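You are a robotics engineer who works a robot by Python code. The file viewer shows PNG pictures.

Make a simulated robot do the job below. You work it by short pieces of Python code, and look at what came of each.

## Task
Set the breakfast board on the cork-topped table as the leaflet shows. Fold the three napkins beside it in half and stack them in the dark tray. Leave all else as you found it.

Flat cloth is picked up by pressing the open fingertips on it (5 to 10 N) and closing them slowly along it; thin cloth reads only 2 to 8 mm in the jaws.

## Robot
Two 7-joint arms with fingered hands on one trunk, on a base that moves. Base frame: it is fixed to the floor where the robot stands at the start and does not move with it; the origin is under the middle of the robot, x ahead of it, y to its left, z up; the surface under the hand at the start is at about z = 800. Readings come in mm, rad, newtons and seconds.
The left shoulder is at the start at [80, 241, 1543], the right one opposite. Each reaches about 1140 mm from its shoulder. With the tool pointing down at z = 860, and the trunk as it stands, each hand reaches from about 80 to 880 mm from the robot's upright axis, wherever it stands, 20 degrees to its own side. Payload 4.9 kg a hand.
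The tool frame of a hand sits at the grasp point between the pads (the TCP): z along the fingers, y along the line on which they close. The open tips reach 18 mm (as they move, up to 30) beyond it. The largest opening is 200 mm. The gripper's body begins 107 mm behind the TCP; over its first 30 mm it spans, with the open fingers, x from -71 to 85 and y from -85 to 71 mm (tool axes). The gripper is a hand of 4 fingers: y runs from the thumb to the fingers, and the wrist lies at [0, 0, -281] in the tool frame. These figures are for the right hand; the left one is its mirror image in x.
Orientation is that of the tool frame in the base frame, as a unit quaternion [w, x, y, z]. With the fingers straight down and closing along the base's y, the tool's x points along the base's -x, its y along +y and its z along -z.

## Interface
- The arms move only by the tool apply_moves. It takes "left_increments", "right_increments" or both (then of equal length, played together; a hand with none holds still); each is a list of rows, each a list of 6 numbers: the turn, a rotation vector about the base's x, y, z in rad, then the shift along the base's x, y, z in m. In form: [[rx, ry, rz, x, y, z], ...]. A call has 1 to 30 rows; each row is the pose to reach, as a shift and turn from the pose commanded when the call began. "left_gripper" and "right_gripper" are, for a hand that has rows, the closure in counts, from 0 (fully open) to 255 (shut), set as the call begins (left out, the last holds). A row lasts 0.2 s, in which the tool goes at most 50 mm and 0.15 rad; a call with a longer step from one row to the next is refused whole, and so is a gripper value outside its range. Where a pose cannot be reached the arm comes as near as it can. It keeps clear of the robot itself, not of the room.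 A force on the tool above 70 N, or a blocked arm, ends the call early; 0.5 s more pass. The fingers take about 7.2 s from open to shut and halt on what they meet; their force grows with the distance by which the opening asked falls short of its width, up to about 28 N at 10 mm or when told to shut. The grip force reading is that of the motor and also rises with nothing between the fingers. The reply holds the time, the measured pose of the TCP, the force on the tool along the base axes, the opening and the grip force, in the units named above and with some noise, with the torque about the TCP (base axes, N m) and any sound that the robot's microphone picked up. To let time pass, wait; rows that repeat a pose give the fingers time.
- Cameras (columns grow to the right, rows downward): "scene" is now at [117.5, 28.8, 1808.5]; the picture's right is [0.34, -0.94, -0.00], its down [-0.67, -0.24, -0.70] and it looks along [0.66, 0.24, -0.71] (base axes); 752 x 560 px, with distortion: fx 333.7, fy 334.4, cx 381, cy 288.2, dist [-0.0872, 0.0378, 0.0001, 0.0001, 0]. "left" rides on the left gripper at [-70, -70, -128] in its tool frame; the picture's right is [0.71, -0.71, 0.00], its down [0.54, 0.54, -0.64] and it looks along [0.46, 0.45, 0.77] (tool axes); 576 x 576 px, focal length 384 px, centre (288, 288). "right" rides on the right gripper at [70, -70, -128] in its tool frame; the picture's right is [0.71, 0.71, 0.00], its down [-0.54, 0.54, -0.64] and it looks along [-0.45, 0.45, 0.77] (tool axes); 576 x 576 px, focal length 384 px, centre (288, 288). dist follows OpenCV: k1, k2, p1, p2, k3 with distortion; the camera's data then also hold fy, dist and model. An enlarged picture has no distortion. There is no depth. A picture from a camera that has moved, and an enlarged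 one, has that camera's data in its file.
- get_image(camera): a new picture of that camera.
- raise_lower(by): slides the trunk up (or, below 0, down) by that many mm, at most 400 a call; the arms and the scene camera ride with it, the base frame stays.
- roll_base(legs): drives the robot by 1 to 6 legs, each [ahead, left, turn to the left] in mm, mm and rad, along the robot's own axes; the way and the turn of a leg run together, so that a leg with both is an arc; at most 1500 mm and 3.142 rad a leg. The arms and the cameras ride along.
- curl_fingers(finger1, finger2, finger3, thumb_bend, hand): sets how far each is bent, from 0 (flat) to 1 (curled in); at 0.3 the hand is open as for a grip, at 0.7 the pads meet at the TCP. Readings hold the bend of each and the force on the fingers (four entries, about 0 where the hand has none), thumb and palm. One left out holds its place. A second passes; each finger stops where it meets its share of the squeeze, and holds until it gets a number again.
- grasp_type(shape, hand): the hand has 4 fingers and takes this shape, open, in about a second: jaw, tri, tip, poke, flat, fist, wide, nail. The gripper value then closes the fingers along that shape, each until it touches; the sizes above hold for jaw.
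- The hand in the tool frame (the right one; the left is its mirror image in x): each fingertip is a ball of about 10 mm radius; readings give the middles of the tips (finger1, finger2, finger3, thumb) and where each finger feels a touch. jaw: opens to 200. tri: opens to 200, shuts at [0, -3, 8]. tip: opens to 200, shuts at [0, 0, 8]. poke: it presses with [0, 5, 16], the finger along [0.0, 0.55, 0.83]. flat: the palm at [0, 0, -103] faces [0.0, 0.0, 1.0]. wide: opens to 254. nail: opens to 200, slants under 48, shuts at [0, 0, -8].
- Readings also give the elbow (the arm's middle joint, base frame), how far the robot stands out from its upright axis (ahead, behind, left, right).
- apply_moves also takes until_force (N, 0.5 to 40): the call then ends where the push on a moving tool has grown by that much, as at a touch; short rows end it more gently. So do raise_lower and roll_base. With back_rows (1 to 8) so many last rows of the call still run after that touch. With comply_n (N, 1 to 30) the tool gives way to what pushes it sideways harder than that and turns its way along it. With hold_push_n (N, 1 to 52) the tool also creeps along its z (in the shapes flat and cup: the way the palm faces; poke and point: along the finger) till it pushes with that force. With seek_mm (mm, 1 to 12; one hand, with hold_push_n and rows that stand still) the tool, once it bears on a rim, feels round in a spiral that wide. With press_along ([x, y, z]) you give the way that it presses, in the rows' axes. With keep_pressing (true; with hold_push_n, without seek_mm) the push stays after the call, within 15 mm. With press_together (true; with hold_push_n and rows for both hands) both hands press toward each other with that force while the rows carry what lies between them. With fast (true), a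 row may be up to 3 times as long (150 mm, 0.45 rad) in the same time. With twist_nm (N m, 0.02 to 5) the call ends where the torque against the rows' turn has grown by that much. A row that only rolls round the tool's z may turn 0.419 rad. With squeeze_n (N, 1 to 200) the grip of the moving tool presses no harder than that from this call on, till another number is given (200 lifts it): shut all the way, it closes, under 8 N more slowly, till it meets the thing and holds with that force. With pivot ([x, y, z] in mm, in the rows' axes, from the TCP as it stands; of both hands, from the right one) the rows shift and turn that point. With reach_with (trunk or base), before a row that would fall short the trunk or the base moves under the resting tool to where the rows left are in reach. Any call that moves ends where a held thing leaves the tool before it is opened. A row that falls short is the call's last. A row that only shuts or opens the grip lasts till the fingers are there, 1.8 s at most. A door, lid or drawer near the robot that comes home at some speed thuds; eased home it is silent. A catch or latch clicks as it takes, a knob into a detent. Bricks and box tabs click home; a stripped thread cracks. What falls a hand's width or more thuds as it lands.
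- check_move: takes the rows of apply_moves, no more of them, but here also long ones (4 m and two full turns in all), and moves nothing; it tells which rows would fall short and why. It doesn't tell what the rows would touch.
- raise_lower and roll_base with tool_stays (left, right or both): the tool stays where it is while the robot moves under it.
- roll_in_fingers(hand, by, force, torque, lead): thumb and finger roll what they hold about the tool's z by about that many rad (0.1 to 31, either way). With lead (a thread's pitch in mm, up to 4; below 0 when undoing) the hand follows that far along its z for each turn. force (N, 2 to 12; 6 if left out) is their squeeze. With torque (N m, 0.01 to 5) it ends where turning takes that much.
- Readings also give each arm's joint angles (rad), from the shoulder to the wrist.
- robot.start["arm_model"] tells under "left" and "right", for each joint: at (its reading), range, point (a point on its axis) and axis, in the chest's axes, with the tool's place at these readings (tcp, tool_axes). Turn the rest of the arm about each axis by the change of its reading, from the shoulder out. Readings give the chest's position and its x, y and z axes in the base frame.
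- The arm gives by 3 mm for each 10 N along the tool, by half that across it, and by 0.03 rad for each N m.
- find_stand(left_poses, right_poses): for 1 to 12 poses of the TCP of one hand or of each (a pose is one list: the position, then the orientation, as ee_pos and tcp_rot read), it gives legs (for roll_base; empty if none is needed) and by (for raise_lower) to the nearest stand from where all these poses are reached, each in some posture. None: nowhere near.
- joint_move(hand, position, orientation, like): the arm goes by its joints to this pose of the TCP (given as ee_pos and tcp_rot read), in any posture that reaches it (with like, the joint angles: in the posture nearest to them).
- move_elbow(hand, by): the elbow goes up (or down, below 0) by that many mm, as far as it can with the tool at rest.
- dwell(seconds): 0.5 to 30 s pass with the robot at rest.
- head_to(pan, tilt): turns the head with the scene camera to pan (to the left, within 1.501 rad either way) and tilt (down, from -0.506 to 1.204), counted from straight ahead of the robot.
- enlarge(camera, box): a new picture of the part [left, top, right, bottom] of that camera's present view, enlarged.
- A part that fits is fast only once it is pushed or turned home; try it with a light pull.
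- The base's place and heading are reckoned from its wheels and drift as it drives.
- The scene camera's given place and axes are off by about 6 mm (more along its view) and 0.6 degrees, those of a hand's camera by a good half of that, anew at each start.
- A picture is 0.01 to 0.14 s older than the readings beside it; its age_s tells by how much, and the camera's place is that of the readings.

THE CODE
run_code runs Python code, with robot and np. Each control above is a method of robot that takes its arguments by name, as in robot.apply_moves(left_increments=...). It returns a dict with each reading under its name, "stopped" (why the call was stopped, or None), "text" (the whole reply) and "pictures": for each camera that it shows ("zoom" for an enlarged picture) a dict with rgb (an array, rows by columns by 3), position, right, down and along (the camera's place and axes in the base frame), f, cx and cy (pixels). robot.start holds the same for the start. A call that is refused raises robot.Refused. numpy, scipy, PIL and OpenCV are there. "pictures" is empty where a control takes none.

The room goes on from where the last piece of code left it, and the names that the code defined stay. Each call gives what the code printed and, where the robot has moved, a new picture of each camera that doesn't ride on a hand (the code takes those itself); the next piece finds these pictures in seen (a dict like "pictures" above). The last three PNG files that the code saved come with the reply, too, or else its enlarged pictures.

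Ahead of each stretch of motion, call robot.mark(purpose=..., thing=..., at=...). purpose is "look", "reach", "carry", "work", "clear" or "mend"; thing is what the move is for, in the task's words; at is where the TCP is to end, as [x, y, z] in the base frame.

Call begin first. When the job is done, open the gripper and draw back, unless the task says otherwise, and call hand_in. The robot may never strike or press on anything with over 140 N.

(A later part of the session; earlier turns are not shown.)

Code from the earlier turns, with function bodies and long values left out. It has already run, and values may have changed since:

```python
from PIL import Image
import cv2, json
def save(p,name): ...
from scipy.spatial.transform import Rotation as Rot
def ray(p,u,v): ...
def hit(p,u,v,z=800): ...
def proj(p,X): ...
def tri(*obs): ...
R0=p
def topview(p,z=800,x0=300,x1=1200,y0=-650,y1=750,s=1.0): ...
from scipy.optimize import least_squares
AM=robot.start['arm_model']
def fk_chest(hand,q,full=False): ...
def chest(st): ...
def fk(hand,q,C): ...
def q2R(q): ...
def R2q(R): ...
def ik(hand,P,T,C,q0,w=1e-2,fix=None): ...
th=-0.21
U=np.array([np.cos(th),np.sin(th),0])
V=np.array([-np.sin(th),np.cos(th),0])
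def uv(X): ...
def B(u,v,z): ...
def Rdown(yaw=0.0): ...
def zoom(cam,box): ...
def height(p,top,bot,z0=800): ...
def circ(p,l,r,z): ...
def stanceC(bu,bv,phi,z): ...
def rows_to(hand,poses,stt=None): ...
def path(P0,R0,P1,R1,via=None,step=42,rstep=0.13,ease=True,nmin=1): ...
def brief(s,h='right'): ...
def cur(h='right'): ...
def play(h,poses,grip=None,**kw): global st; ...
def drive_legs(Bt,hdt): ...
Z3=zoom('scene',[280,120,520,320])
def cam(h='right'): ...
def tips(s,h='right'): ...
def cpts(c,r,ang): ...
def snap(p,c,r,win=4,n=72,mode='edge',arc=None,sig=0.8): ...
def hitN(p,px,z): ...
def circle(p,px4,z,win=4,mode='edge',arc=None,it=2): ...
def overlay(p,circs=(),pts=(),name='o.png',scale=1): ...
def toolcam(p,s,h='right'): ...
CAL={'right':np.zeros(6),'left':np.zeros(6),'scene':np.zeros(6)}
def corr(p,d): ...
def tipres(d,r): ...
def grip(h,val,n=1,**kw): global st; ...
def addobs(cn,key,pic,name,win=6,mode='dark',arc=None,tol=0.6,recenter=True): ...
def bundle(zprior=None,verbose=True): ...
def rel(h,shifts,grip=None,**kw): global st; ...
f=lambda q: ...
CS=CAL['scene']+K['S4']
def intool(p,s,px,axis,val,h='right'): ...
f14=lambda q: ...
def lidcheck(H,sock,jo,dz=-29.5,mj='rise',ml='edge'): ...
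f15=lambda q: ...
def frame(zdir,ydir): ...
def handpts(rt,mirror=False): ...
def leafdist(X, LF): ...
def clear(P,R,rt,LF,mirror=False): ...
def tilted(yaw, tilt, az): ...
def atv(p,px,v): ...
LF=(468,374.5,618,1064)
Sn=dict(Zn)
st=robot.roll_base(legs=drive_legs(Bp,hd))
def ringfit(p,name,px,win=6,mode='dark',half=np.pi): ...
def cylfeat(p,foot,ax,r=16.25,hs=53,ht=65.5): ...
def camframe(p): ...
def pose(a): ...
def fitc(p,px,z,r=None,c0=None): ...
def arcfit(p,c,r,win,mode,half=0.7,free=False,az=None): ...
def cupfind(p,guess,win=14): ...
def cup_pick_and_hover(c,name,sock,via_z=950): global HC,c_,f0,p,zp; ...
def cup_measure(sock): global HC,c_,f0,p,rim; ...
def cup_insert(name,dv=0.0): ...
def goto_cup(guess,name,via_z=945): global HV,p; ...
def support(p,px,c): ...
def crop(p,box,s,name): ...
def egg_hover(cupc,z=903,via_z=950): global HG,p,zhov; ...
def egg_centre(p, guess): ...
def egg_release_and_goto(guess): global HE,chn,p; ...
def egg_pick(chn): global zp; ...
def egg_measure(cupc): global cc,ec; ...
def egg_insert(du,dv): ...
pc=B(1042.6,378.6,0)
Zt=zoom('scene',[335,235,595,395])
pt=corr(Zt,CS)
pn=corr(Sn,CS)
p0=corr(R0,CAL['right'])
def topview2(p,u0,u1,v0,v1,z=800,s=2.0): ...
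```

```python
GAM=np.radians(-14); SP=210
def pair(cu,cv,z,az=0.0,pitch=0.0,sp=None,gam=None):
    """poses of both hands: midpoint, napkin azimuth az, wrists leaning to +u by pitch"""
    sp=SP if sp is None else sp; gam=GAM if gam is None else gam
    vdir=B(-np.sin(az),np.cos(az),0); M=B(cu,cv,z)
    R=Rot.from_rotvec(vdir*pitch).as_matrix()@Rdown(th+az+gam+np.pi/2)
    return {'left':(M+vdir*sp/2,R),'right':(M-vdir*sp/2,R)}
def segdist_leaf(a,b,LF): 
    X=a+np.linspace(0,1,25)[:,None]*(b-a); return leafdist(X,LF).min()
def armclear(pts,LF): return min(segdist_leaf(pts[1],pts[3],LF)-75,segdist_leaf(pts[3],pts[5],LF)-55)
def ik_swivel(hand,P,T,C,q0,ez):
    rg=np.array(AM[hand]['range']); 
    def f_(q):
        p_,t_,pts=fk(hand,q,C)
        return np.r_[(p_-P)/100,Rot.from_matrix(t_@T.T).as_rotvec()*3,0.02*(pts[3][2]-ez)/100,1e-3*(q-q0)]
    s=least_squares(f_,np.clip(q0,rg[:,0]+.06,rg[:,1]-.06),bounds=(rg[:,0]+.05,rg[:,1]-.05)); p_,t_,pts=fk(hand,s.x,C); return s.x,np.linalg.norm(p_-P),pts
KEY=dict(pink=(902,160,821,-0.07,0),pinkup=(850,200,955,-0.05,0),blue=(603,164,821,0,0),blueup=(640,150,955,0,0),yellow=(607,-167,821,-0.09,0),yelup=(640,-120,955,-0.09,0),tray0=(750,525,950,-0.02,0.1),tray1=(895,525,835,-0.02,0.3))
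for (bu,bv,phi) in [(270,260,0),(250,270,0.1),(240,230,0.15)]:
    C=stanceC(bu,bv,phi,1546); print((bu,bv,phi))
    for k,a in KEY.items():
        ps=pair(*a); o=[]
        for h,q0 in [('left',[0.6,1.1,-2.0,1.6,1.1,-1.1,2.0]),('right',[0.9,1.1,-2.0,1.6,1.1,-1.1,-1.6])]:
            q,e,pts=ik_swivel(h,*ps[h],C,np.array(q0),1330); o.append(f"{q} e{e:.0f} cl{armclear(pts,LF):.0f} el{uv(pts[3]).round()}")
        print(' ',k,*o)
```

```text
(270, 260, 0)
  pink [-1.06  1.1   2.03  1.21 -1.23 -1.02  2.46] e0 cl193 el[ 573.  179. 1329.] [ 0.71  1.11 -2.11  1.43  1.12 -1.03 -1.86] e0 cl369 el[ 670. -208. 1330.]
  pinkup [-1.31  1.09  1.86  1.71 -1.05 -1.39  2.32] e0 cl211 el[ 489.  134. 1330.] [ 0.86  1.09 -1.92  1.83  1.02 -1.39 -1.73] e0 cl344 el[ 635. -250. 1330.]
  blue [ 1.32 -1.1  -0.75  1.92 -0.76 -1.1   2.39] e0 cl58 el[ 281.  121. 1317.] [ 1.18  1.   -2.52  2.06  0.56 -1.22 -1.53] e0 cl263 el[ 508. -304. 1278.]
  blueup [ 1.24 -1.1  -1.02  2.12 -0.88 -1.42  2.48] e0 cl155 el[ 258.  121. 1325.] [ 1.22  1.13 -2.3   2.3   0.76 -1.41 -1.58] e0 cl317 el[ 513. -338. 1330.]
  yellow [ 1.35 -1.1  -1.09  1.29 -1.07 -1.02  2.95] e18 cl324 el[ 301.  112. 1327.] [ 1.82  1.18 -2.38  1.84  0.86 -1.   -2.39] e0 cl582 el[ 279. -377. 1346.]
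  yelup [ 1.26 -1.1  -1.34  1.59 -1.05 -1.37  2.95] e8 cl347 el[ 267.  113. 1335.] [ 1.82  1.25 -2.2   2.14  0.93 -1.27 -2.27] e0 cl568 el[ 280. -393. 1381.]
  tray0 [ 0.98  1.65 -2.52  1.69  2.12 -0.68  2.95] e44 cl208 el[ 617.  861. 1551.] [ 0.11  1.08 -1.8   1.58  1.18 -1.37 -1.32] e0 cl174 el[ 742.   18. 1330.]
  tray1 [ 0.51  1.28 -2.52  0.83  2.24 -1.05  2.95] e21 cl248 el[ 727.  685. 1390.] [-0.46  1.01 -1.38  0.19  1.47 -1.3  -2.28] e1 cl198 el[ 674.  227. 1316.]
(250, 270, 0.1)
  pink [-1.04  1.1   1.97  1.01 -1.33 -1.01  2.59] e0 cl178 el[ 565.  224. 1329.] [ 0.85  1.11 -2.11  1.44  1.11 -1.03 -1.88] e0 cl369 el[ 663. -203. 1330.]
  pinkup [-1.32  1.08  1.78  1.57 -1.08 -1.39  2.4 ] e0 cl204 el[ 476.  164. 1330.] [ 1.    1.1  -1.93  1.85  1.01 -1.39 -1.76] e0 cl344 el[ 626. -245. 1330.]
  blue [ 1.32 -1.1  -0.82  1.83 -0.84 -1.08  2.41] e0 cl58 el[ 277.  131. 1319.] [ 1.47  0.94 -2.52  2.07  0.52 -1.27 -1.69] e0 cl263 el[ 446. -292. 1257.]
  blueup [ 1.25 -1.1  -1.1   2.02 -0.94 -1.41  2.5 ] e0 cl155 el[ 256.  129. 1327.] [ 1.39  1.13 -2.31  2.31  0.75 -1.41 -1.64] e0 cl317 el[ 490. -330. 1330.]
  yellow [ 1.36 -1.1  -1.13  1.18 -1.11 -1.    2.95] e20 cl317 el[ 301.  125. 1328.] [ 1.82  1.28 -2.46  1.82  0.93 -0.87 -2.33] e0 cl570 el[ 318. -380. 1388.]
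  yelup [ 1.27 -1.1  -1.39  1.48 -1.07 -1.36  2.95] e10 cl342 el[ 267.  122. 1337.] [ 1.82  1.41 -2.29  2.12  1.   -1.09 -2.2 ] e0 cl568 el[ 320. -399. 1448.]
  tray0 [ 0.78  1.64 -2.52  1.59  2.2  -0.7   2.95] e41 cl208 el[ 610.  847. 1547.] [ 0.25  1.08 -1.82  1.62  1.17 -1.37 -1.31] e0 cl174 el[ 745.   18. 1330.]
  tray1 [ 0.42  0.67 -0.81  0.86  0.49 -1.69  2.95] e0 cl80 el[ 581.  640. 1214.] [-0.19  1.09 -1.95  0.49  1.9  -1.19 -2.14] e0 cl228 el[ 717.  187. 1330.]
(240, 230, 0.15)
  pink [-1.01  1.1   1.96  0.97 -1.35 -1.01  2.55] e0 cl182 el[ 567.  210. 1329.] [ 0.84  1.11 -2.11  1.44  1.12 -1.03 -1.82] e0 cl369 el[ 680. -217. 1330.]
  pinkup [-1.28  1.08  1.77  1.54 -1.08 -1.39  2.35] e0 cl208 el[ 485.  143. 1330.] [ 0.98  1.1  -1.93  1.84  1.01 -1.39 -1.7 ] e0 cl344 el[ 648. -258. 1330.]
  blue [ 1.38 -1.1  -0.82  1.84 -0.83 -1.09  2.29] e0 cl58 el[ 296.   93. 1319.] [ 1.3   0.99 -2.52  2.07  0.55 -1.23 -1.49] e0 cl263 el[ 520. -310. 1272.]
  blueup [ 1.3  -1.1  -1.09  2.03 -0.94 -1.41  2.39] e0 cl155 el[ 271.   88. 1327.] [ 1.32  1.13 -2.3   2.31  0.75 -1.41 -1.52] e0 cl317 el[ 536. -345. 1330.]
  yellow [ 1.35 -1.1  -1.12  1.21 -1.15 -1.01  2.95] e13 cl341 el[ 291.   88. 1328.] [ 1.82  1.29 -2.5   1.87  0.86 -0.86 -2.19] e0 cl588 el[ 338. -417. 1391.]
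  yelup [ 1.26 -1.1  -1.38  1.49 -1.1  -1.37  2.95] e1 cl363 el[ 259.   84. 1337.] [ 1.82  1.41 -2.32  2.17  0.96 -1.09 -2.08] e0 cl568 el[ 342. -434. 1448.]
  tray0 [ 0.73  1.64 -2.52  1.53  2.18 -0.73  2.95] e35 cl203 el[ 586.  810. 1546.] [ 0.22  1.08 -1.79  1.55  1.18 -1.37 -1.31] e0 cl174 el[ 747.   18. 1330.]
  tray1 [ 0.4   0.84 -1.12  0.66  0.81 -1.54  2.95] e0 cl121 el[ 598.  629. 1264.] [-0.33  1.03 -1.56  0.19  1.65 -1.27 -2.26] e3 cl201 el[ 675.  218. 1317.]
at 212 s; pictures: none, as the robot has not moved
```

```python
def pair(cu,cv,z,az=0.0,pitch=0.0,sp=None,gam=None):
    sp=SP if sp is None else sp; gam=GAM if gam is None else gam
    vdir=B(-np.sin(az),np.cos(az),0); M=B(cu,cv,z); Rp=Rot.from_rotvec(vdir*pitch).as_matrix()
    return {'left':(M+vdir*sp/2,Rp@Rdown(th+az+gam-np.pi/2)),'right':(M-vdir*sp/2,Rp@Rdown(th+az+gam+np.pi/2))}
for (bu,bv,phi) in [(270,260,0),(285,290,0.0),(270,290,0.1)]:
    C=stanceC(bu,bv,phi,1546); print((bu,bv,phi))
    for k,a in KEY.items():
        ps=pair(*a); o=[]
        for h,q0 in [('left',[0.3,1.1,-2.0,1.6,1.1,-1.1,0.5]),('right',[0.9,1.1,-2.0,1.6,1.1,-1.1,-1.6])]:
            q,e,pts=ik_swivel(h,*ps[h],C,np.array(q0),1330); o.append(f"{q} e{e:.0f} cl{armclear(pts,LF):.0f} el{uv(pts[3]).round()}")
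        print(' ',k,*o)
```

```text
(270, 260, 0)
  pink [ 0.26  1.1  -2.03  1.22  1.23 -1.02  0.85] e0 cl200 el[ 737.  565. 1330.] [ 0.71  1.11 -2.11  1.43  1.12 -1.03 -1.86] e0 cl369 el[ 670. -208. 1330.]
  pinkup [ 0.57  1.09 -1.86  1.72  1.05 -1.39  0.97] e0 cl203 el[ 700.  678. 1330.] [ 0.86  1.09 -1.92  1.83  1.02 -1.39 -1.73] e0 cl344 el[ 635. -250. 1330.]
  blue [ 0.3   1.13 -2.41  1.92  0.77 -1.06  1.79] e0 cl37 el[ 732.  591. 1330.] [ 1.18  1.   -2.52  2.06  0.56 -1.22 -1.53] e0 cl263 el[ 508. -304. 1278.]
  blueup [ 0.49  1.11 -2.12  2.12  0.89 -1.4   1.59] e0 cl143 el[ 712.  653. 1330.] [ 1.22  1.13 -2.3   2.3   0.76 -1.41 -1.58] e0 cl317 el[ 513. -338. 1330.]
  yellow [-0.5   1.1  -2.    1.15  1.26 -1.02  1.52] e0 cl213 el[ 674.  279. 1330.] [ 1.82  1.18 -2.38  1.84  0.86 -1.   -2.39] e0 cl582 el[ 279. -377. 1346.]
  yelup [-0.21  1.08 -1.76  1.55  1.08 -1.39  1.51] e0 cl211 el[ 724.  382. 1330.] [ 1.82  1.25 -2.2   2.14  0.93 -1.27 -2.27] e0 cl568 el[ 280. -393. 1381.]
  tray0 [ 1.37  1.11 -2.02  1.95  1.03 -1.46  0.47] e0 cl152 el[ 463.  878. 1330.] [ 0.11  1.08 -1.8   1.58  1.18 -1.37 -1.32] e0 cl174 el[ 742.   18. 1330.]
  tray1 [ 0.78  1.1  -1.98  1.07  1.43 -1.29  0.15] e0 cl184 el[ 654.  749. 1330.] [-0.46  1.01 -1.38  0.19  1.47 -1.3  -2.28] e1 cl198 el[ 674.  227. 1316.]
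(285, 290, 0.0)
  pink [ 0.21  1.1  -2.03  1.22  1.23 -1.02  0.91] e0 cl207 el[ 755.  575. 1330.] [ 0.79  1.11 -2.13  1.47  1.1  -1.03 -1.88] e0 cl369 el[ 665. -204. 1330.]
  pinkup [ 0.51  1.09 -1.86  1.72  1.05 -1.39  1.04] e0 cl212 el[ 725.  687. 1330.] [ 0.94  1.1  -1.95  1.88  1.   -1.39 -1.76] e0 cl344 el[ 626. -244. 1330.]
  blue [ 0.2   1.13 -2.39  1.9   0.79 -1.06  1.86] e0 cl38 el[ 754.  581. 1330.] [ 1.53  0.88 -2.52  2.08  0.5  -1.34 -1.84] e5 cl263 el[ 404. -273. 1237.]
  blueup [ 0.39  1.11 -2.1   2.1   0.9  -1.4   1.66] e0 cl144 el[ 740.  647. 1330.] [ 1.35  1.13 -2.33  2.33  0.73 -1.42 -1.66] e0 cl317 el[ 481. -326. 1330.]
  yellow [-0.6   1.1  -1.98  1.06  1.31 -1.01  1.5 ] e0 cl211 el[ 667.  280. 1330.] [ 1.82  1.23 -2.41  1.81  0.91 -0.93 -2.43] e0 cl560 el[ 291. -356. 1368.]
  yelup [-0.29  1.08 -1.73  1.48  1.09 -1.39  1.52] e0 cl213 el[ 727.  381. 1330.] [ 1.82  1.34 -2.24  2.12  0.98 -1.17 -2.3 ] e0 cl560 el[ 291. -375. 1420.]
  tray0 [ 1.35  1.11 -2.06  2.01  1.01 -1.45  0.56] e0 cl154 el[ 487.  905. 1330.] [ 0.18  1.09 -1.85  1.67  1.16 -1.37 -1.29] e0 cl174 el[ 756.   17. 1330.]
  tray1 [ 0.78  1.1  -2.01  1.16  1.42 -1.28  0.24] e0 cl190 el[ 668.  781. 1330.] [-0.19  1.09 -1.91  0.65  1.79 -1.18 -2.06] e0 cl242 el[ 740.  163. 1330.]
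(270, 290, 0.1)
  pink [ 0.04  1.1  -1.98  1.06  1.31 -1.01  0.79] e0 cl192 el[ 717.  553. 1330.] [ 0.92  1.11 -2.14  1.5   1.08 -1.03 -1.87] e0 cl369 el[ 665. -204. 1330.]
  pinkup [ 0.36  1.08 -1.8   1.6   1.07 -1.39  0.95] e0 cl201 el[ 693.  675. 1330.] [ 1.07  1.1  -1.97  1.91  0.99 -1.4  -1.77] e0 cl344 el[ 625. -244. 1330.]
  blue [ 0.13  1.13 -2.34  1.83  0.85 -1.05  1.74] e0 cl36 el[ 713.  598. 1330.] [ 1.67  0.88 -2.52  2.08  0.51 -1.35 -1.88] e10 cl263 el[ 399. -266. 1237.]
  blueup [ 0.3   1.1  -2.05  2.03  0.94 -1.4   1.56] e0 cl142 el[ 700.  655. 1330.] [ 1.49  1.13 -2.35  2.35  0.71 -1.42 -1.69] e0 cl317 el[ 472. -322. 1330.]
  yellow [-0.71  1.1  -1.95  0.95  1.36 -1.01  1.38] e0 cl206 el[ 625.  284. 1330.] [ 1.82  1.33 -2.5   1.81  0.95 -0.79 -2.34] e0 cl552 el[ 335. -367. 1408.]
  yelup [-0.39  1.07 -1.68  1.39  1.1  -1.39  1.42] e0 cl200 el[ 688.  387. 1330.] [ 1.82  1.49 -2.35  2.12  1.02 -0.99 -2.2 ] e0 cl552 el[ 337. -385. 1481.]
  tray0 [ 1.16  1.1  -1.99  1.92  1.05 -1.45  0.54] e0 cl153 el[ 481.  899. 1330.] [ 0.31  1.09 -1.87  1.71  1.15 -1.37 -1.27] e0 cl174 el[ 764.   17. 1330.]
  tray1 [ 0.57  1.1  -1.96  0.99  1.48 -1.29  0.16] e0 cl184 el[ 655.  751. 1330.] [-0.04  1.09 -1.92  0.75  1.74 -1.17 -2.01] e0 cl249 el[ 755.  150. 1330.]
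at 212 s; pictures: none, as the robot has not moved
```

```python
LF=(466,374,618,1066)
bu,bv,phi=275,275,0.0; hd=th+phi; Bp=B(bu,bv,0)
x,y,h0=st['robot x, y, heading']; Rz=Rot.from_rotvec([0,0,h0-hd]).as_matrix(); Ob=np.array([x,y,0])
def pre(Pr): return Ob+Rz@(Pr[0]-Bp),Rz@Pr[1]
C=chest(st); qL=np.array(st['left_joint angles'])
for z in (960,1020):
    PL,RL=pre(pair(902,170,z,-0.07)['left']); print(uv(PL))
    qT,e,pts=ik_swivel('left',PL,RL,C,np.array([0.3,1.1,-2.0,1.6,1.1,-1.1,0.5]),1370); print(qT,e)
    for s in np.linspace(0,1,11):
        p_,t_,pts=fk('left',qL+(qT-qL)*s,C); print(round(s,1),uv(p_).round(),t_[:,2],'hand',round(clear(p_,t_,110,LF,True)),'arm',round(armclear(pts,LF)),uv(pts[3]).round())
```

```text
[915.84 765.73 960.  ]
[ 0.38  1.19 -1.85  1.52  1.19 -1.29  0.93] 1.000291361388584e-05
0.0 [ 309. 1078.  893.] [ 0.  0. -1.] hand 198 arm 208 [ 310.  668. 1099.]
0.1 [ 470. 1142.  936.] [ 0.18  0.07 -0.98] hand 208 arm 193 [ 330.  723. 1103.]
0.2 [ 628. 1155.  990.] [ 0.33  0.07 -0.94] hand 219 arm 177 [ 355.  774. 1114.]
0.3 [ 766. 1122. 1043.] [ 0.44  0.02 -0.9 ] hand 219 arm 163 [ 382.  819. 1131.]
0.4 [ 876. 1054. 1083.] [ 0.48 -0.07 -0.87] hand 232 arm 154 [ 412.  858. 1154.]
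0.5 [ 951.  968. 1102.] [ 0.47 -0.15 -0.87] hand 248 arm 155 [ 442.  892. 1181.]
0.6 [ 990.  880. 1100.] [ 0.41 -0.21 -0.89] hand 259 arm 164 [ 473.  919. 1213.]
0.7 [ 999.  806. 1077.] [ 0.32 -0.23 -0.92] hand 255 arm 182 [ 503.  942. 1248.]
0.8 [ 983.  759. 1041.] [ 0.21 -0.19 -0.96] hand 233 arm 200 [ 532.  959. 1286.]
0.9 [953. 745. 998.] [ 0.1  -0.12 -0.99] hand 206 arm 216 [ 559.  971. 1327.]
1.0 [916. 766. 960.] [-0. -0. -1.] hand 180 arm 228 [ 584.  979. 1370.]
[ 915.84  765.73 1020.  ]
[ 0.42  1.17 -1.73  1.61  1.17 -1.44  0.93] 1.6701654480200173e-05
0.0 [ 309. 1078.  893.] [ 0.  0. -1.] hand 198 arm 208 [ 310.  668. 1099.]
0.1 [ 461. 1141.  939.] [ 0.17  0.07 -0.98] hand 209 arm 193 [ 329.  723. 1103.]
0.2 [ 610. 1158.  996.] [ 0.32  0.07 -0.95] hand 219 arm 179 [ 353.  773. 1114.]
0.3 [ 742. 1133. 1052.] [ 0.42  0.02 -0.91] hand 218 arm 165 [ 379.  819. 1131.]
0.4 [ 849. 1075. 1097.] [ 0.47 -0.05 -0.88] hand 228 arm 159 [ 407.  860. 1154.]
0.5 [ 925.  997. 1125.] [ 0.47 -0.13 -0.87] hand 241 arm 160 [ 436.  894. 1181.]
0.6 [ 970.  914. 1132.] [ 0.42 -0.18 -0.89] hand 250 arm 170 [ 466.  923. 1212.]
0.7 [ 985.  841. 1119.] [ 0.33 -0.2  -0.92] hand 247 arm 190 [ 495.  947. 1248.]
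0.8 [ 976.  787. 1091.] [ 0.22 -0.18 -0.96] hand 226 arm 217 [ 522.  966. 1286.]
0.9 [ 951.  761. 1055.] [ 0.11 -0.11 -0.99] hand 195 arm 237 [ 549.  979. 1327.]
1.0 [ 916.  766. 1020.] [-0. -0. -1.] hand 162 arm 252 [ 572.  988. 1370.]
at 212 s; pictures: none, as the robot has not moved
```

```python
print('other leaflet',uv(hit(corr(seen['scene'],CS),163,186,800)))
P,R=cur(); robot.mark(purpose='clear',thing='egg',at=(P+[0,0,85]).tolist())
play('right',path(P,R,P+B(-15,0,88),R,via=[P+[0,0,50]],step=35))
save(zoom('scene',[380,195,510,290]),'a.png')
PL,RL=pre(pair(902,190,965,-0.07)['left'])
qT,e,pts=ik_swivel('left',PL,RL,C,np.array([0.3,1.1,-2.0,1.6,1.1,-1.1,0.5]),1375)
robot.mark(purpose='reach',thing='pink napkin',at=pair(902,160,822,-0.07)['left'][0].tolist())
st=robot.joint_move(hand='left',position=PL.tolist(),orientation=R2q(RL),like=qT.tolist()); brief(st,'left')
st=robot.grasp_type(shape='tip',hand='left'); print(st['left_fingertips'],st['left_bend'],st['left_gripper_width'])
save(cam('left'),'b.png')
```

```text
other leaflet [ 952.56 1570.55  800.  ]
t 213.8 stop None | pos [1083.8  154.8  965. ] uv [1027.72  377.33  965.  ] F [1.1, 2.1, 0.9] w 57.0 g 0.0 | elbow [ 948.01   23.13 1454.  ] q [1.232, 1.412, -2.182, 1.963, 1.145, -1.084, -0.888] chest z 1547.5
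t 220.0 stop None | pos [1048.6  576.3  965.4] uv [905.43 782.23 965.4 ] F [-0.7, -0.8, -1.0] w 199.8 g 0.1 | elbow [ 560.18  993.6  1358.  ] q [0.454, 1.155, -1.822, 1.581, 1.138, -1.339, 0.913] chest z 1548.4
[[-142.7, -0.2, -11.0], [-0.5, 110.1, 7.4], [143.0, -0.3, -11.0], [-0.4, -110.1, 8.4]] [0.0, 0.3, 0.0, 0.3] 199.8
at 221 s; pictures: scene, a.png, b.png
```

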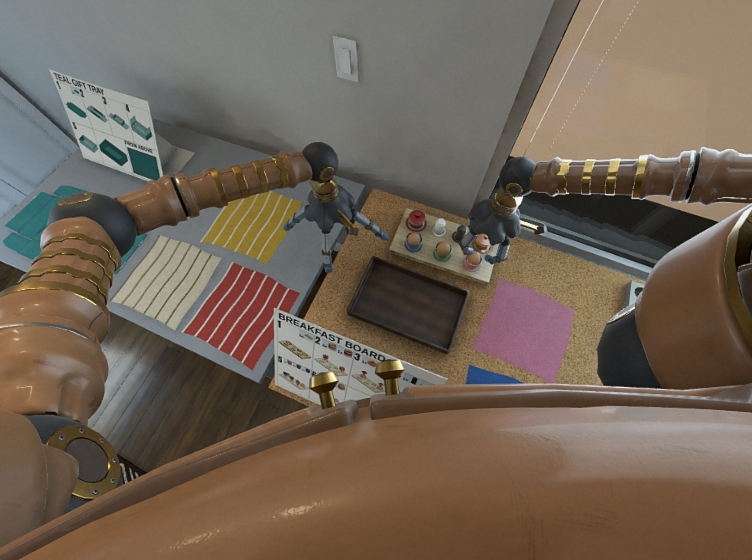

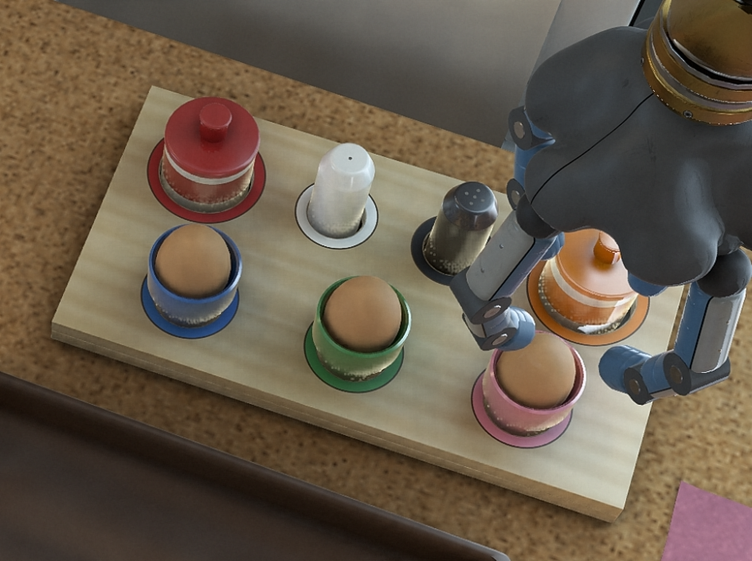

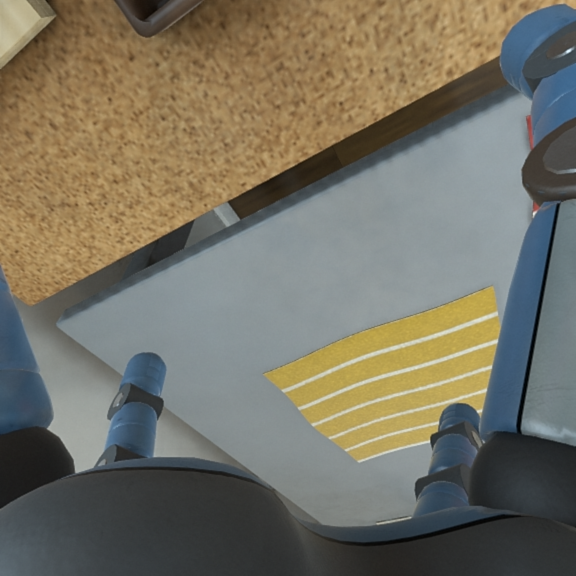

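```python
robot.mark(purpose='reach',thing='pink napkin',at=pair(902,160,822,-0.07)['right'][0].tolist())
st=robot.grasp_type(shape='tip',hand='right'); print(st['right_fingertips'])
st=robot.roll_base(legs=drive_legs(Bp,hd)); brief(st); brief(st,'left'); print(st['robot x, y, heading'],uv(np.r_[st['robot x, y, heading'][:2],0]))
HL=cam('left'); HR=cam('right'); stN=st; save(HL,'a.png'); save(HR,'b.png')
```

```text
[[141.6, -0.1, -9.8], [0.0, 107.6, 9.2], [-141.8, 0.3, -9.7], [0.0, -109.9, 9.5]]
t 224.4 stop None | pos [ 747.4 -275.3  965.1] uv [ 788.37 -113.45  965.1 ] F [0.5, -0.4, -1.0] w 199.4 g 0.0 | elbow [ 531.24 -367.33 1458.  ] q [1.23, 1.421, -2.19, 1.972, 1.141, -1.073, -0.878] chest z 1548.4
t 224.4 stop None | pos [946.8  97.5 965.8] uv [905.67 292.73 965.8 ] F [0.4, 0.4, -1.1] w 199.4 g 0.2 | elbow [ 731.91  658.03 1358.  ] q [0.452, 1.155, -1.822, 1.58, 1.138, -1.342, 0.915] chest z 1548.4
[322.3, 213.8, -0.206] [270.65 276.29   0.  ]
at 224 s; pictures: scene, a.png, b.png
```

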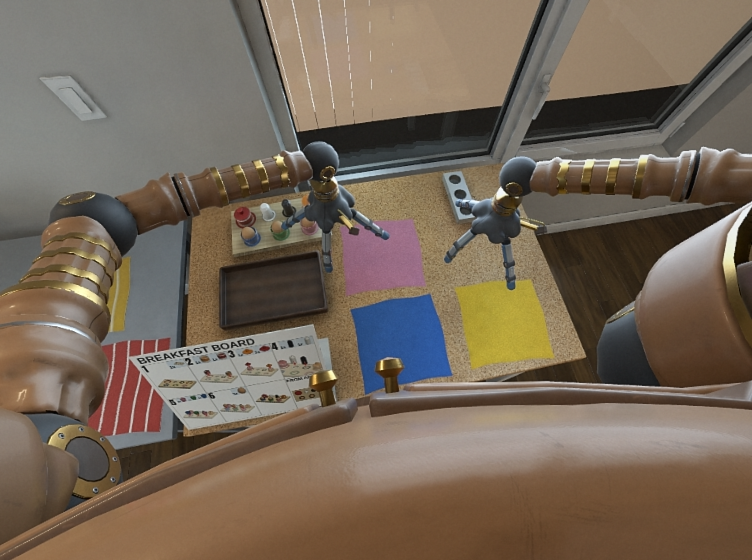

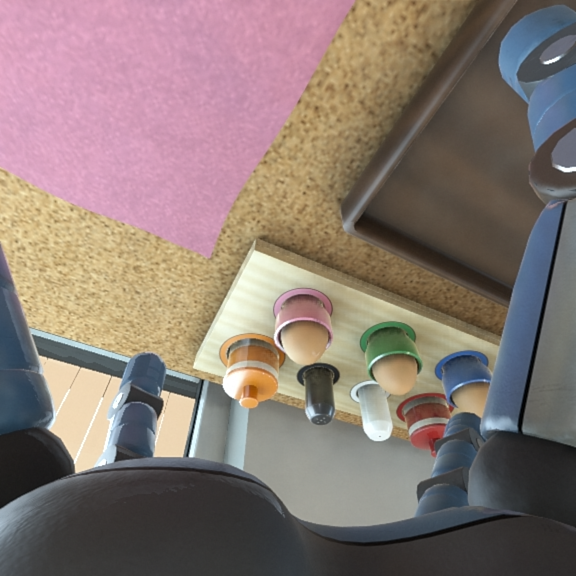

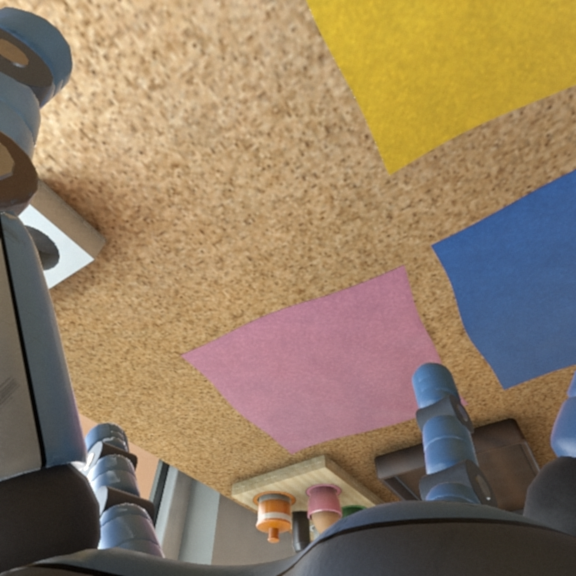

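```python
ZN=zoom('scene',[335,210,565,400]); ZT=zoom('scene',[205,215,345,335]); save(ZN,'a.png'); save(ZT,'b.png')
pn=corr(ZN,CS); pr=corr(HR,CAL['right'])
def corner(p,px,z=800):
    g=cv2.cvtColor(p['rgb'],cv2.COLOR_RGB2GRAY); return uv(hit(p,*px,z))[:2].round(1).tolist()
print('right cam: pink',[corner(pr,q) for q in [(182,355),(405,265),(289,452)]],'blue',[corner(pr,q) for q in [(432,244),(505,390)]],'yellow',corner(pr,(390,176)))
print('left cam: pink FL',corner(HL,(211,259)),'tray',corner(HL,(343,226),829),'pink ring',corner(HL,(303,306),819.7))
```

```text
right cam: pink [[1023.0, 20.5], [762.7, 39.7], [1043.0, 273.3]] blue [[733.9, 31.1], [732.9, 290.0]] yellow [739.4, -47.9]
left cam: pink FL [1038.0, 280.6] tray [938.2, 359.9] pink ring [1036.0, 377.2]
at 224 s; pictures: a.png, b.png
```

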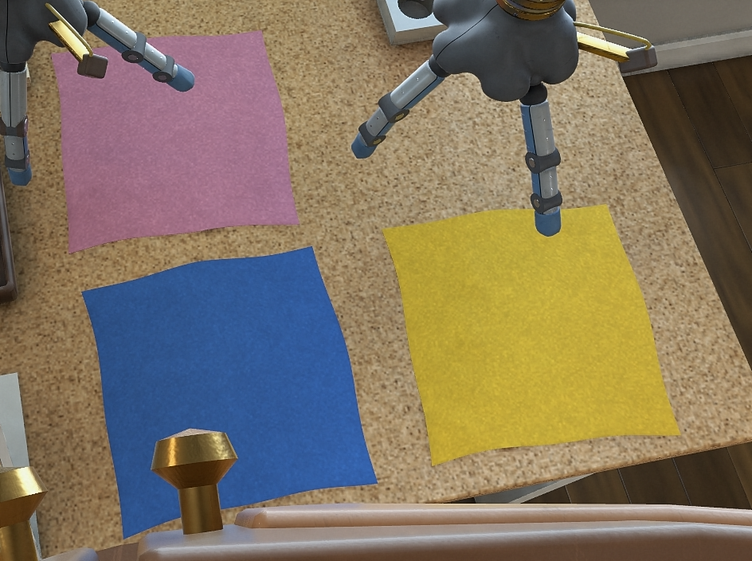

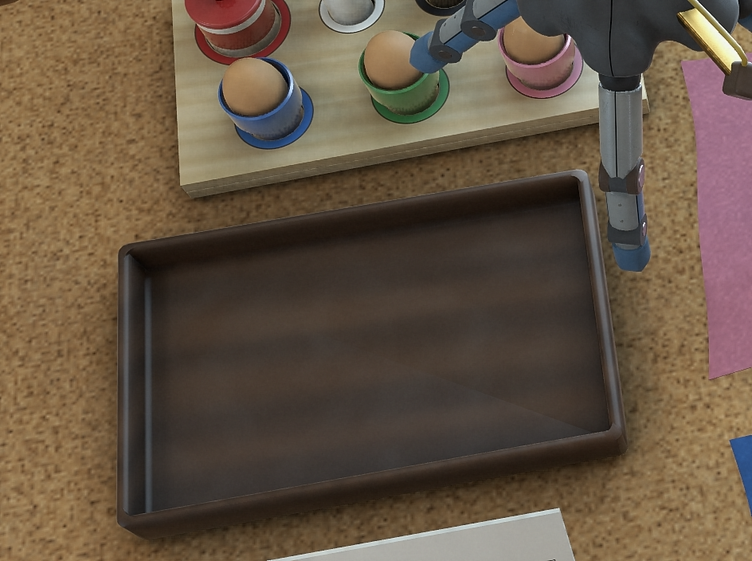

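```python
NAP={}
for n,cs4 in dict(pink=[(51,53),(261,31),(299,224),(69,252)],blue=[(82,292),(312,246),(377,484),(122,540)],yellow=[(383,228),(608,204),(680,435),(433,467)]).items():
    Q=np.array([uv(hit(pn,*q,800))[:2] for q in cs4]); NAP[n]=Q
    ml=(Q[0]+Q[3])/2; mr=(Q[1]+Q[2])/2; d=ml-mr
    print(n,Q.round(1).tolist(),'centre',Q.mean(0),'az',np.degrees(np.arctan2(-d[0],d[1])).round(1),'len',np.linalg.norm(d).round())
pt=corr(ZT,CS)
print('tray inner top',[uv(hit(pt,*q,829))[:2].round().tolist() for q in [(130,254),(579,177),(611,429),(129,515)]],'outer',[uv(hit(pt,*q,827))[:2].round().tolist() for q in [(117,246),(588,168),(625,436),(117,526)]])
print('floor',[(z,[uv(hit(pt,*q,z))[:2].round().tolist() for q in [(150,280),(579,204)]]) for z in (803,806)])
print('rings',uv(hit(pt,541,68,819.7)),uv(hit(pt,410,93,819.7)),'leaflet top',uv(hit(pt,560,510,1064)))
def both(posesL,posesR,gl=None,gr=None,check=False,**kw):
    global st
    a={'left_increments':[[float(x) for x in r] for r in rows_to('left',posesL)],'right_increments':[[float(x) for x in r] for r in rows_to('right',posesR)]}
    if check: return robot.check_move(**a)['text']
    if gl is not None: a['left_gripper']=int(gl)
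    if gr is not None: a['right_gripper']=int(gr)
    st=robot.apply_moves(**a,**kw); brief(st,'left'); brief(st,'right'); return st
for gam in (-8,-10,-12,-14,-18,-22):
    pp_=pair(900,157,850,-0.07,gam=np.radians(gam))
    print(gam,both([pp_['left']],[pp_['right']],check=True)[:260].split('\n')[0])
```

```text
pink [[1043.6, 280.3], [1023.5, 22.6], [762.9, 41.4], [780.7, 299.5]] centre [902.68 160.95] az -4.2 len 259.0
blue [[731.4, 292.9], [734.2, 33.9], [471.1, 35.9], [468.8, 296.0]] centre [601.38 164.68] az 0.6 len 260.0
yellow [[739.5, -49.3], [717.4, -306.3], [457.2, -280.8], [476.1, -24.2]] centre [ 597.56 -165.15] az -4.6 len 258.0
tray inner top [[942.0, 683.0], [940.0, 366.0], [744.0, 369.0], [748.0, 685.0]] outer [[951.0, 693.0], [947.0, 359.0], [738.0, 360.0], [742.0, 694.0]]
floor [(803, [[933.0, 681.0], [933.0, 372.0]]), (806, [[931.0, 679.0], [932.0, 371.0]])]
rings [1044.23  383.67  819.7 ] [1041.85  481.66  819.7 ] leaflet top [ 614.04  372.83 1064.  ]
-8 every row is in reach
-10 every row is in reach
-12 every row is in reach
-14 every row is in reach
-18 every row is in reach
-22 every row is in reach
at 224 s; pictures: scene
```

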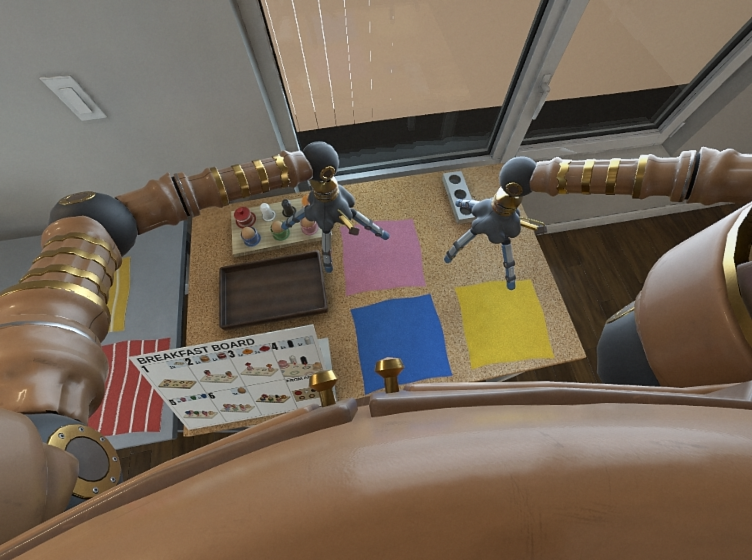

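```python
for gam,sp in ((0,210),(0,140),(4,210),(7,210),(10,210),(12,210)):
    pp_=pair(902,160,850,-0.073,gam=np.radians(gam),sp=sp)
    print(gam,sp,both([pp_['left']]*2,[pp_['right']]*2,check=True)[:330].split('\n')[0])
```

```text
0 210 every row is in reach
0 140 every row is in reach
4 210 every row is in reach
7 210 every row is in reach
10 210 every row is in reach
12 210 every row is in reach
at 224 s; pictures: scene
```

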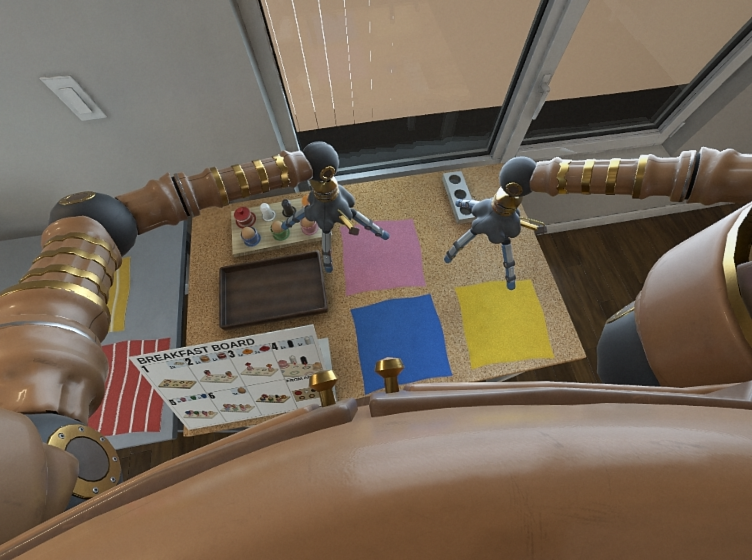

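```python
PLc,RLc=cur('left'); RR=Rot.from_rotvec([0,0,np.pi]).as_matrix()@RLc
xl=RLc[:,0]*np.sign(-RLc[:,0]@V)   # toward the right hand
for gam,sp in ((0,330),(0,290),(0,210),(0,120),(4,210),(8,210),(10,210),(12,210),(16,210),(22,210)):
    d=Rot.from_rotvec([0,0,np.radians(-gam)]).as_matrix()@xl
    print(gam,sp,robot.check_move(right_increments=rows_to('right',[(PLc+d*sp,RR)]))['text'][:230].split('\n')[0])
```

```text
0 330 every row is in reach
0 290 every row is in reach
0 210 every row is in reach
0 120 every row is in reach
4 210 every row is in reach
8 210 every row is in reach
10 210 every row is in reach
12 210 every row is in reach
16 210 every row is in reach
22 210 every row is in reach
at 224 s; pictures: scene
```

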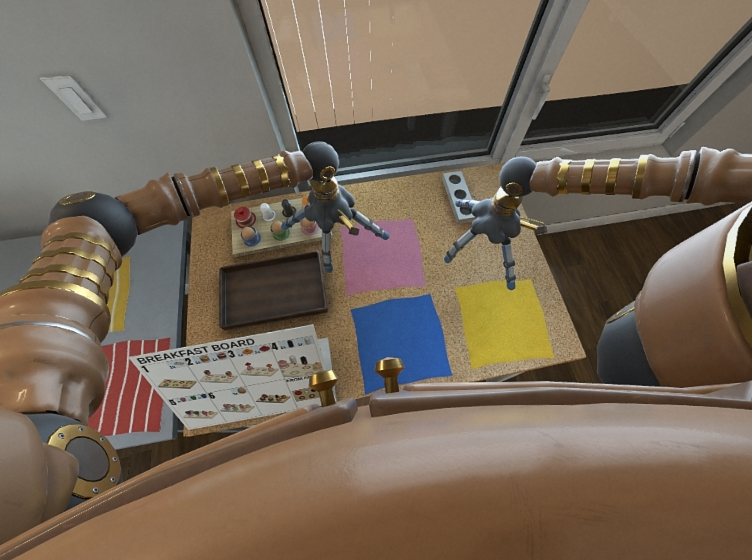

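```python
from scipy.spatial.distance import cdist
def tippts(rt,mirror=False):
    pts=[]; rm=70+(rt-34)*0.5 if rt>34 else 70+(rt-34)*0.6
    act=[(rt,8,10.5),(rt+18*min(1,max(0,(120-rt)/70)),-14-(6 if rt>80 else 0),14),(min(rm,95),-52,15),(50,-120,15),(48,-150,23)]
    idle=[(143,-11,10.5),(123,-33,13.5),(97,-65,14.5),(50,-120,15),(48,-150,23)]
    for a in range(4):
        e=np.array([np.cos(a*np.pi/2),np.sin(a*np.pi/2),0]); chain=act if a%2 else idle
        for (r0,z0,s0),(r1,z1,s1) in zip(chain[:-1],chain[1:]):
            for t in np.linspace(0,1,7): pts.append([*(e*(r0+(r1-r0)*t)+[0,0,z0+(z1-z0)*t]),s0+(s1-s0)*t])
    pts+=[[0,0,-155,56],[0,0,-200,42],[0,0,-240,45],[0,0,-281,50],[70,-70,-128,20],[50,-50,-145,12]]
    pts=np.array(pts)
    if mirror: pts[:,0]*=-1
    return pts
def world(h,P,R,rt):
    m=tippts(rt,h=='left'); return P+m[:,:3]@R.T,m[:,3]
def handhand(L,Rr,rt):
    a,ra=world('left',*L,rt); b,rb=world('right',*Rr,rt); return (cdist(a,b)-ra[:,None]-rb[None]).min()
def boxdist(X,u0,u1,v0,v1,z0,z1):
    Q=np.stack([X@U,X@V,X[:,2]],1); d=np.maximum(np.maximum([u0,v0,z0]-Q,Q-[u1,v1,z1]),0); return np.linalg.norm(d,axis=1)
TR=dict(u0=746,u1=941,v0=367,v1=684,zt=834,zf=808)
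def envclear(h,P,R,rt):
    X,r=world(h,P,R,rt); T=TR
    walls=[(T['u0']-9,T['u0'],T['v0']-9,T['v1']+9),(T['u1'],T['u1']+9,T['v0']-9,T['v1']+9),(T['u0'],T['u1'],T['v0']-9,T['v0']),(T['u0'],T['u1'],T['v1'],T['v1']+9)]
    o=dict(leaf=(leafdist(X,LF)-r).min(),tray=min((boxdist(X,*w,800,T['zt'])-r).min() for w in walls),
           board=min((boxdist(X,995,1185,310,660,800,825)-r).min(),(boxdist(X,1012,1160,338,632,800,892)-r).min()),holder=(boxdist(X,965,1185,-203,-128,800,832)-r).min())
    return o
def report(PLs,PRs,rts):
    rts=np.broadcast_to(rts,len(PLs))
    for L,Rr,rt in zip(PLs,PRs,rts):
        e1=envclear('left',*L,rt);e2=envclear('right',*Rr,rt)
        print(uv(L[0]).round(),uv(Rr[0]).round(),'rt',round(rt),'hh',round(handhand(L,Rr,rt)),{k:round(min(e1[k],e2[k])) for k in e1})
GAM=np.radians(11); SP=210
cP=(902.5,160.0); azP=np.radians(-4.2)
hv=pair(*cP,850,azP); n=24
def blend(a,b,s,sr=None):
    sr=s if sr is None else sr
    return a[0]+(b[0]-a[0])*s,Rot.from_rotvec(Rot.from_matrix(b[1]@a[1].T).as_rotvec()*sr).as_matrix()@a[1]
sm=lambda t:(lambda x:x*x*(3-2*x))(min(1,max(0,t)))
L0_,R0_=cur('left'),cur('right'); PLs=[];PRs=[]
for i in range(1,n+1):
    t=i/n
    l=blend(L0_,hv['left'],sm(t),sm(t/0.7)); r=blend(R0_,hv['right'],sm(t),sm(t/0.75))
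    zz=sm((t-0.15)/0.85); l[0][2]=L0_[0][2]+(850-L0_[0][2])*zz; r[0][2]=R0_[0][2]+(850-R0_[0][2])*zz
    PLs.append(l);PRs.append(r)
report(PLs,PRs,np.maximum(40,110-14*0.2*np.arange(n)))
pp_=pair(*cP,821,azP); report([pp_['left']]*2,[pp_['right']]*2,[40,11])
print(both(PLs,PRs,check=True)[:300])
```

```text
[906. 293. 966.] [ 789. -113.  965.] rt 110 hh 163 {'leaf': 189, 'tray': 118, 'board': 92, 'holder': 146}
[906. 292. 966.] [ 790. -110.  965.] rt 107 hh 165 {'leaf': 191, 'tray': 118, 'board': 91, 'holder': 149}
[906. 292. 966.] [ 793. -106.  965.] rt 104 hh 167 {'leaf': 193, 'tray': 119, 'board': 89, 'holder': 153}
[906. 291. 966.] [ 796. -101.  965.] rt 102 hh 169 {'leaf': 195, 'tray': 120, 'board': 88, 'holder': 160}
[906. 290. 964.] [800. -95. 964.] rt 99 hh 164 {'leaf': 197, 'tray': 120, 'board': 85, 'holder': 160}
[906. 288. 961.] [805. -87. 961.] rt 96 hh 140 {'leaf': 198, 'tray': 120, 'board': 81, 'holder': 150}
[907. 287. 957.] [810. -79. 957.] rt 93 hh 115 {'leaf': 200, 'tray': 118, 'board': 77, 'holder': 139}
[907. 285. 952.] [816. -70. 951.] rt 90 hh 89 {'leaf': 203, 'tray': 116, 'board': 72, 'holder': 128}
[907. 284. 946.] [822. -60. 945.] rt 88 hh 65 {'leaf': 207, 'tray': 113, 'board': 67, 'holder': 118}
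[907. 282. 939.] [828. -50. 938.] rt 85 hh 43 {'leaf': 211, 'tray': 109, 'board': 63, 'holder': 112}
[908. 280. 931.] [835. -40. 931.] rt 82 hh 27 {'leaf': 217, 'tray': 103, 'board': 59, 'holder': 110}
[908. 279. 923.] [842. -29. 923.] rt 79 hh 22 {'leaf': 224, 'tray': 96, 'board': 56, 'holder': 113}
[908. 277. 915.] [848. -19. 914.] rt 76 hh 27 {'leaf': 230, 'tray': 90, 'board': 53, 'holder': 119}
[908. 275. 906.] [855.  -8. 906.] rt 74 hh 34 {'leaf': 237, 'tray': 84, 'board': 51, 'holder': 127}
[909. 274. 898.] [861.   2. 897.] rt 71 hh 39 {'leaf': 243, 'tray': 78, 'board': 48, 'holder': 117}
[909. 272. 889.] [867.  12. 889.] rt 68 hh 39 {'leaf': 244, 'tray': 71, 'board': 48, 'holder': 101}
[909. 270. 882.] [873.  21. 881.] rt 65 hh 37 {'leaf': 246, 'tray': 64, 'board': 49, 'holder': 88}
[909. 269. 874.] [878.  29. 874.] rt 62 hh 32 {'leaf': 248, 'tray': 57, 'board': 48, 'holder': 78}
[910. 268. 867.] [883.  36. 867.] rt 60 hh 26 {'leaf': 250, 'tray': 51, 'board': 45, 'holder': 73}
[910. 267. 862.] [887.  43. 862.] rt 57 hh 21 {'leaf': 251, 'tray': 46, 'board': 44, 'holder': 68}
[910. 266. 857.] [890.  48. 857.] rt 54 hh 17 {'leaf': 253, 'tray': 42, 'board': 43, 'holder': 66}
[910. 265. 853.] [893.  52. 853.] rt 51 hh 14 {'leaf': 254, 'tray': 39, 'board': 43, 'holder': 64}
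[910. 265. 851.] [894.  54. 851.] rt 48 hh 12 {'leaf': 255, 'tray': 37, 'board': 43, 'holder': 63}
[910. 265. 850.] [895.  55. 850.] rt 46 hh 12 {'leaf': 255, 'tray': 36, 'board': 44, 'holder': 63}
[910. 265. 821.] [895.  55. 821.] rt 40 hh 12 {'leaf': 263, 'tray': 15, 'board': 34, 'holder': 57}
[910. 265. 821.] [895.  55. 821.] rt 11 hh 12 {'leaf': 263, 'tray': 15, 'board': 51, 'holder': 57}
every row is in reach
left fingertips at the last pose, as now bent (base frame): [[933.0, -74.0, 862.0], [1056.0, 60.0, 842.0], [960.0, 215.0, 862.0], [837.0, 80.0, 841.0]]
right fingertips at the last pose, as now bent (base frame): [[874.0, -277.0, 863.0], [778.0, -121.0, 842.0], [901.0, 14.0, 86
at 224 s; pictures: scene
```

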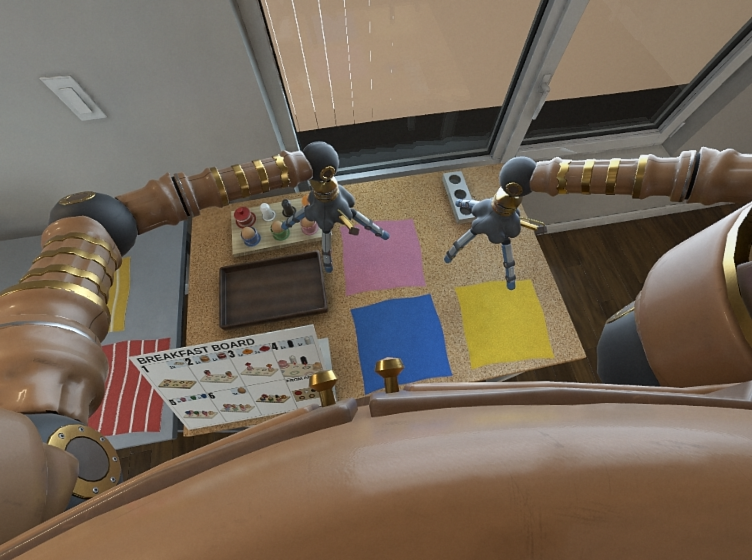

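```python
robot.mark(purpose='reach',thing='pink napkin',at=B(*cP,822).tolist())
both(PLs,PRs,gl=177,gr=177); print(st['left_fingertips'],st['right_fingertips'],st['left_finger forces'],st['right_finger forces'])
HL=cam('left'); HR=cam('right'); save(HL,'a.png'); save(HR,'b.png'); save(zoom('scene',[300,170,470,310]),'c.png')
```

```text
t 229.6 stop None | pos [946.1  70.5 849.4] uv [910.62 266.18 849.4 ] F [-0.5, 0.1, 0.1] w 60.7 g 0.0 | elbow [ 709.14  596.94 1290.  ] q [0.328, 0.976, -1.798, 1.297, 1.016, -1.23, 1.251] chest z 1548.9
t 229.6 stop None | pos [ 888.1 -131.4  850.4] uv [895.98  56.62 850.4 ] F [0.1, 0.6, -0.5] w 61.8 g 0.0 | elbow [ 698.07 -204.98 1392.  ] q [0.688, 1.269, -2.229, 1.525, 1.223, -0.927, -2.197] chest z 1548.9
[[-143.0, 0.2, -9.3], [-0.4, 39.7, 8.4], [145.7, -0.3, -11.9], [-0.3, -39.6, 7.8]] [[143.8, 0.4, -11.3], [-0.1, 39.9, 7.4], [-145.7, 0.0, -12.2], [-0.1, -40.0, 7.8]] [0.1, 0.0, 0.0, 0.0, 0.0, 0.1] [0.0, 0.1, 0.0, 0.0, 0.0, 0.0]
at 230 s; pictures: scene, a.png, b.png, c.png
```

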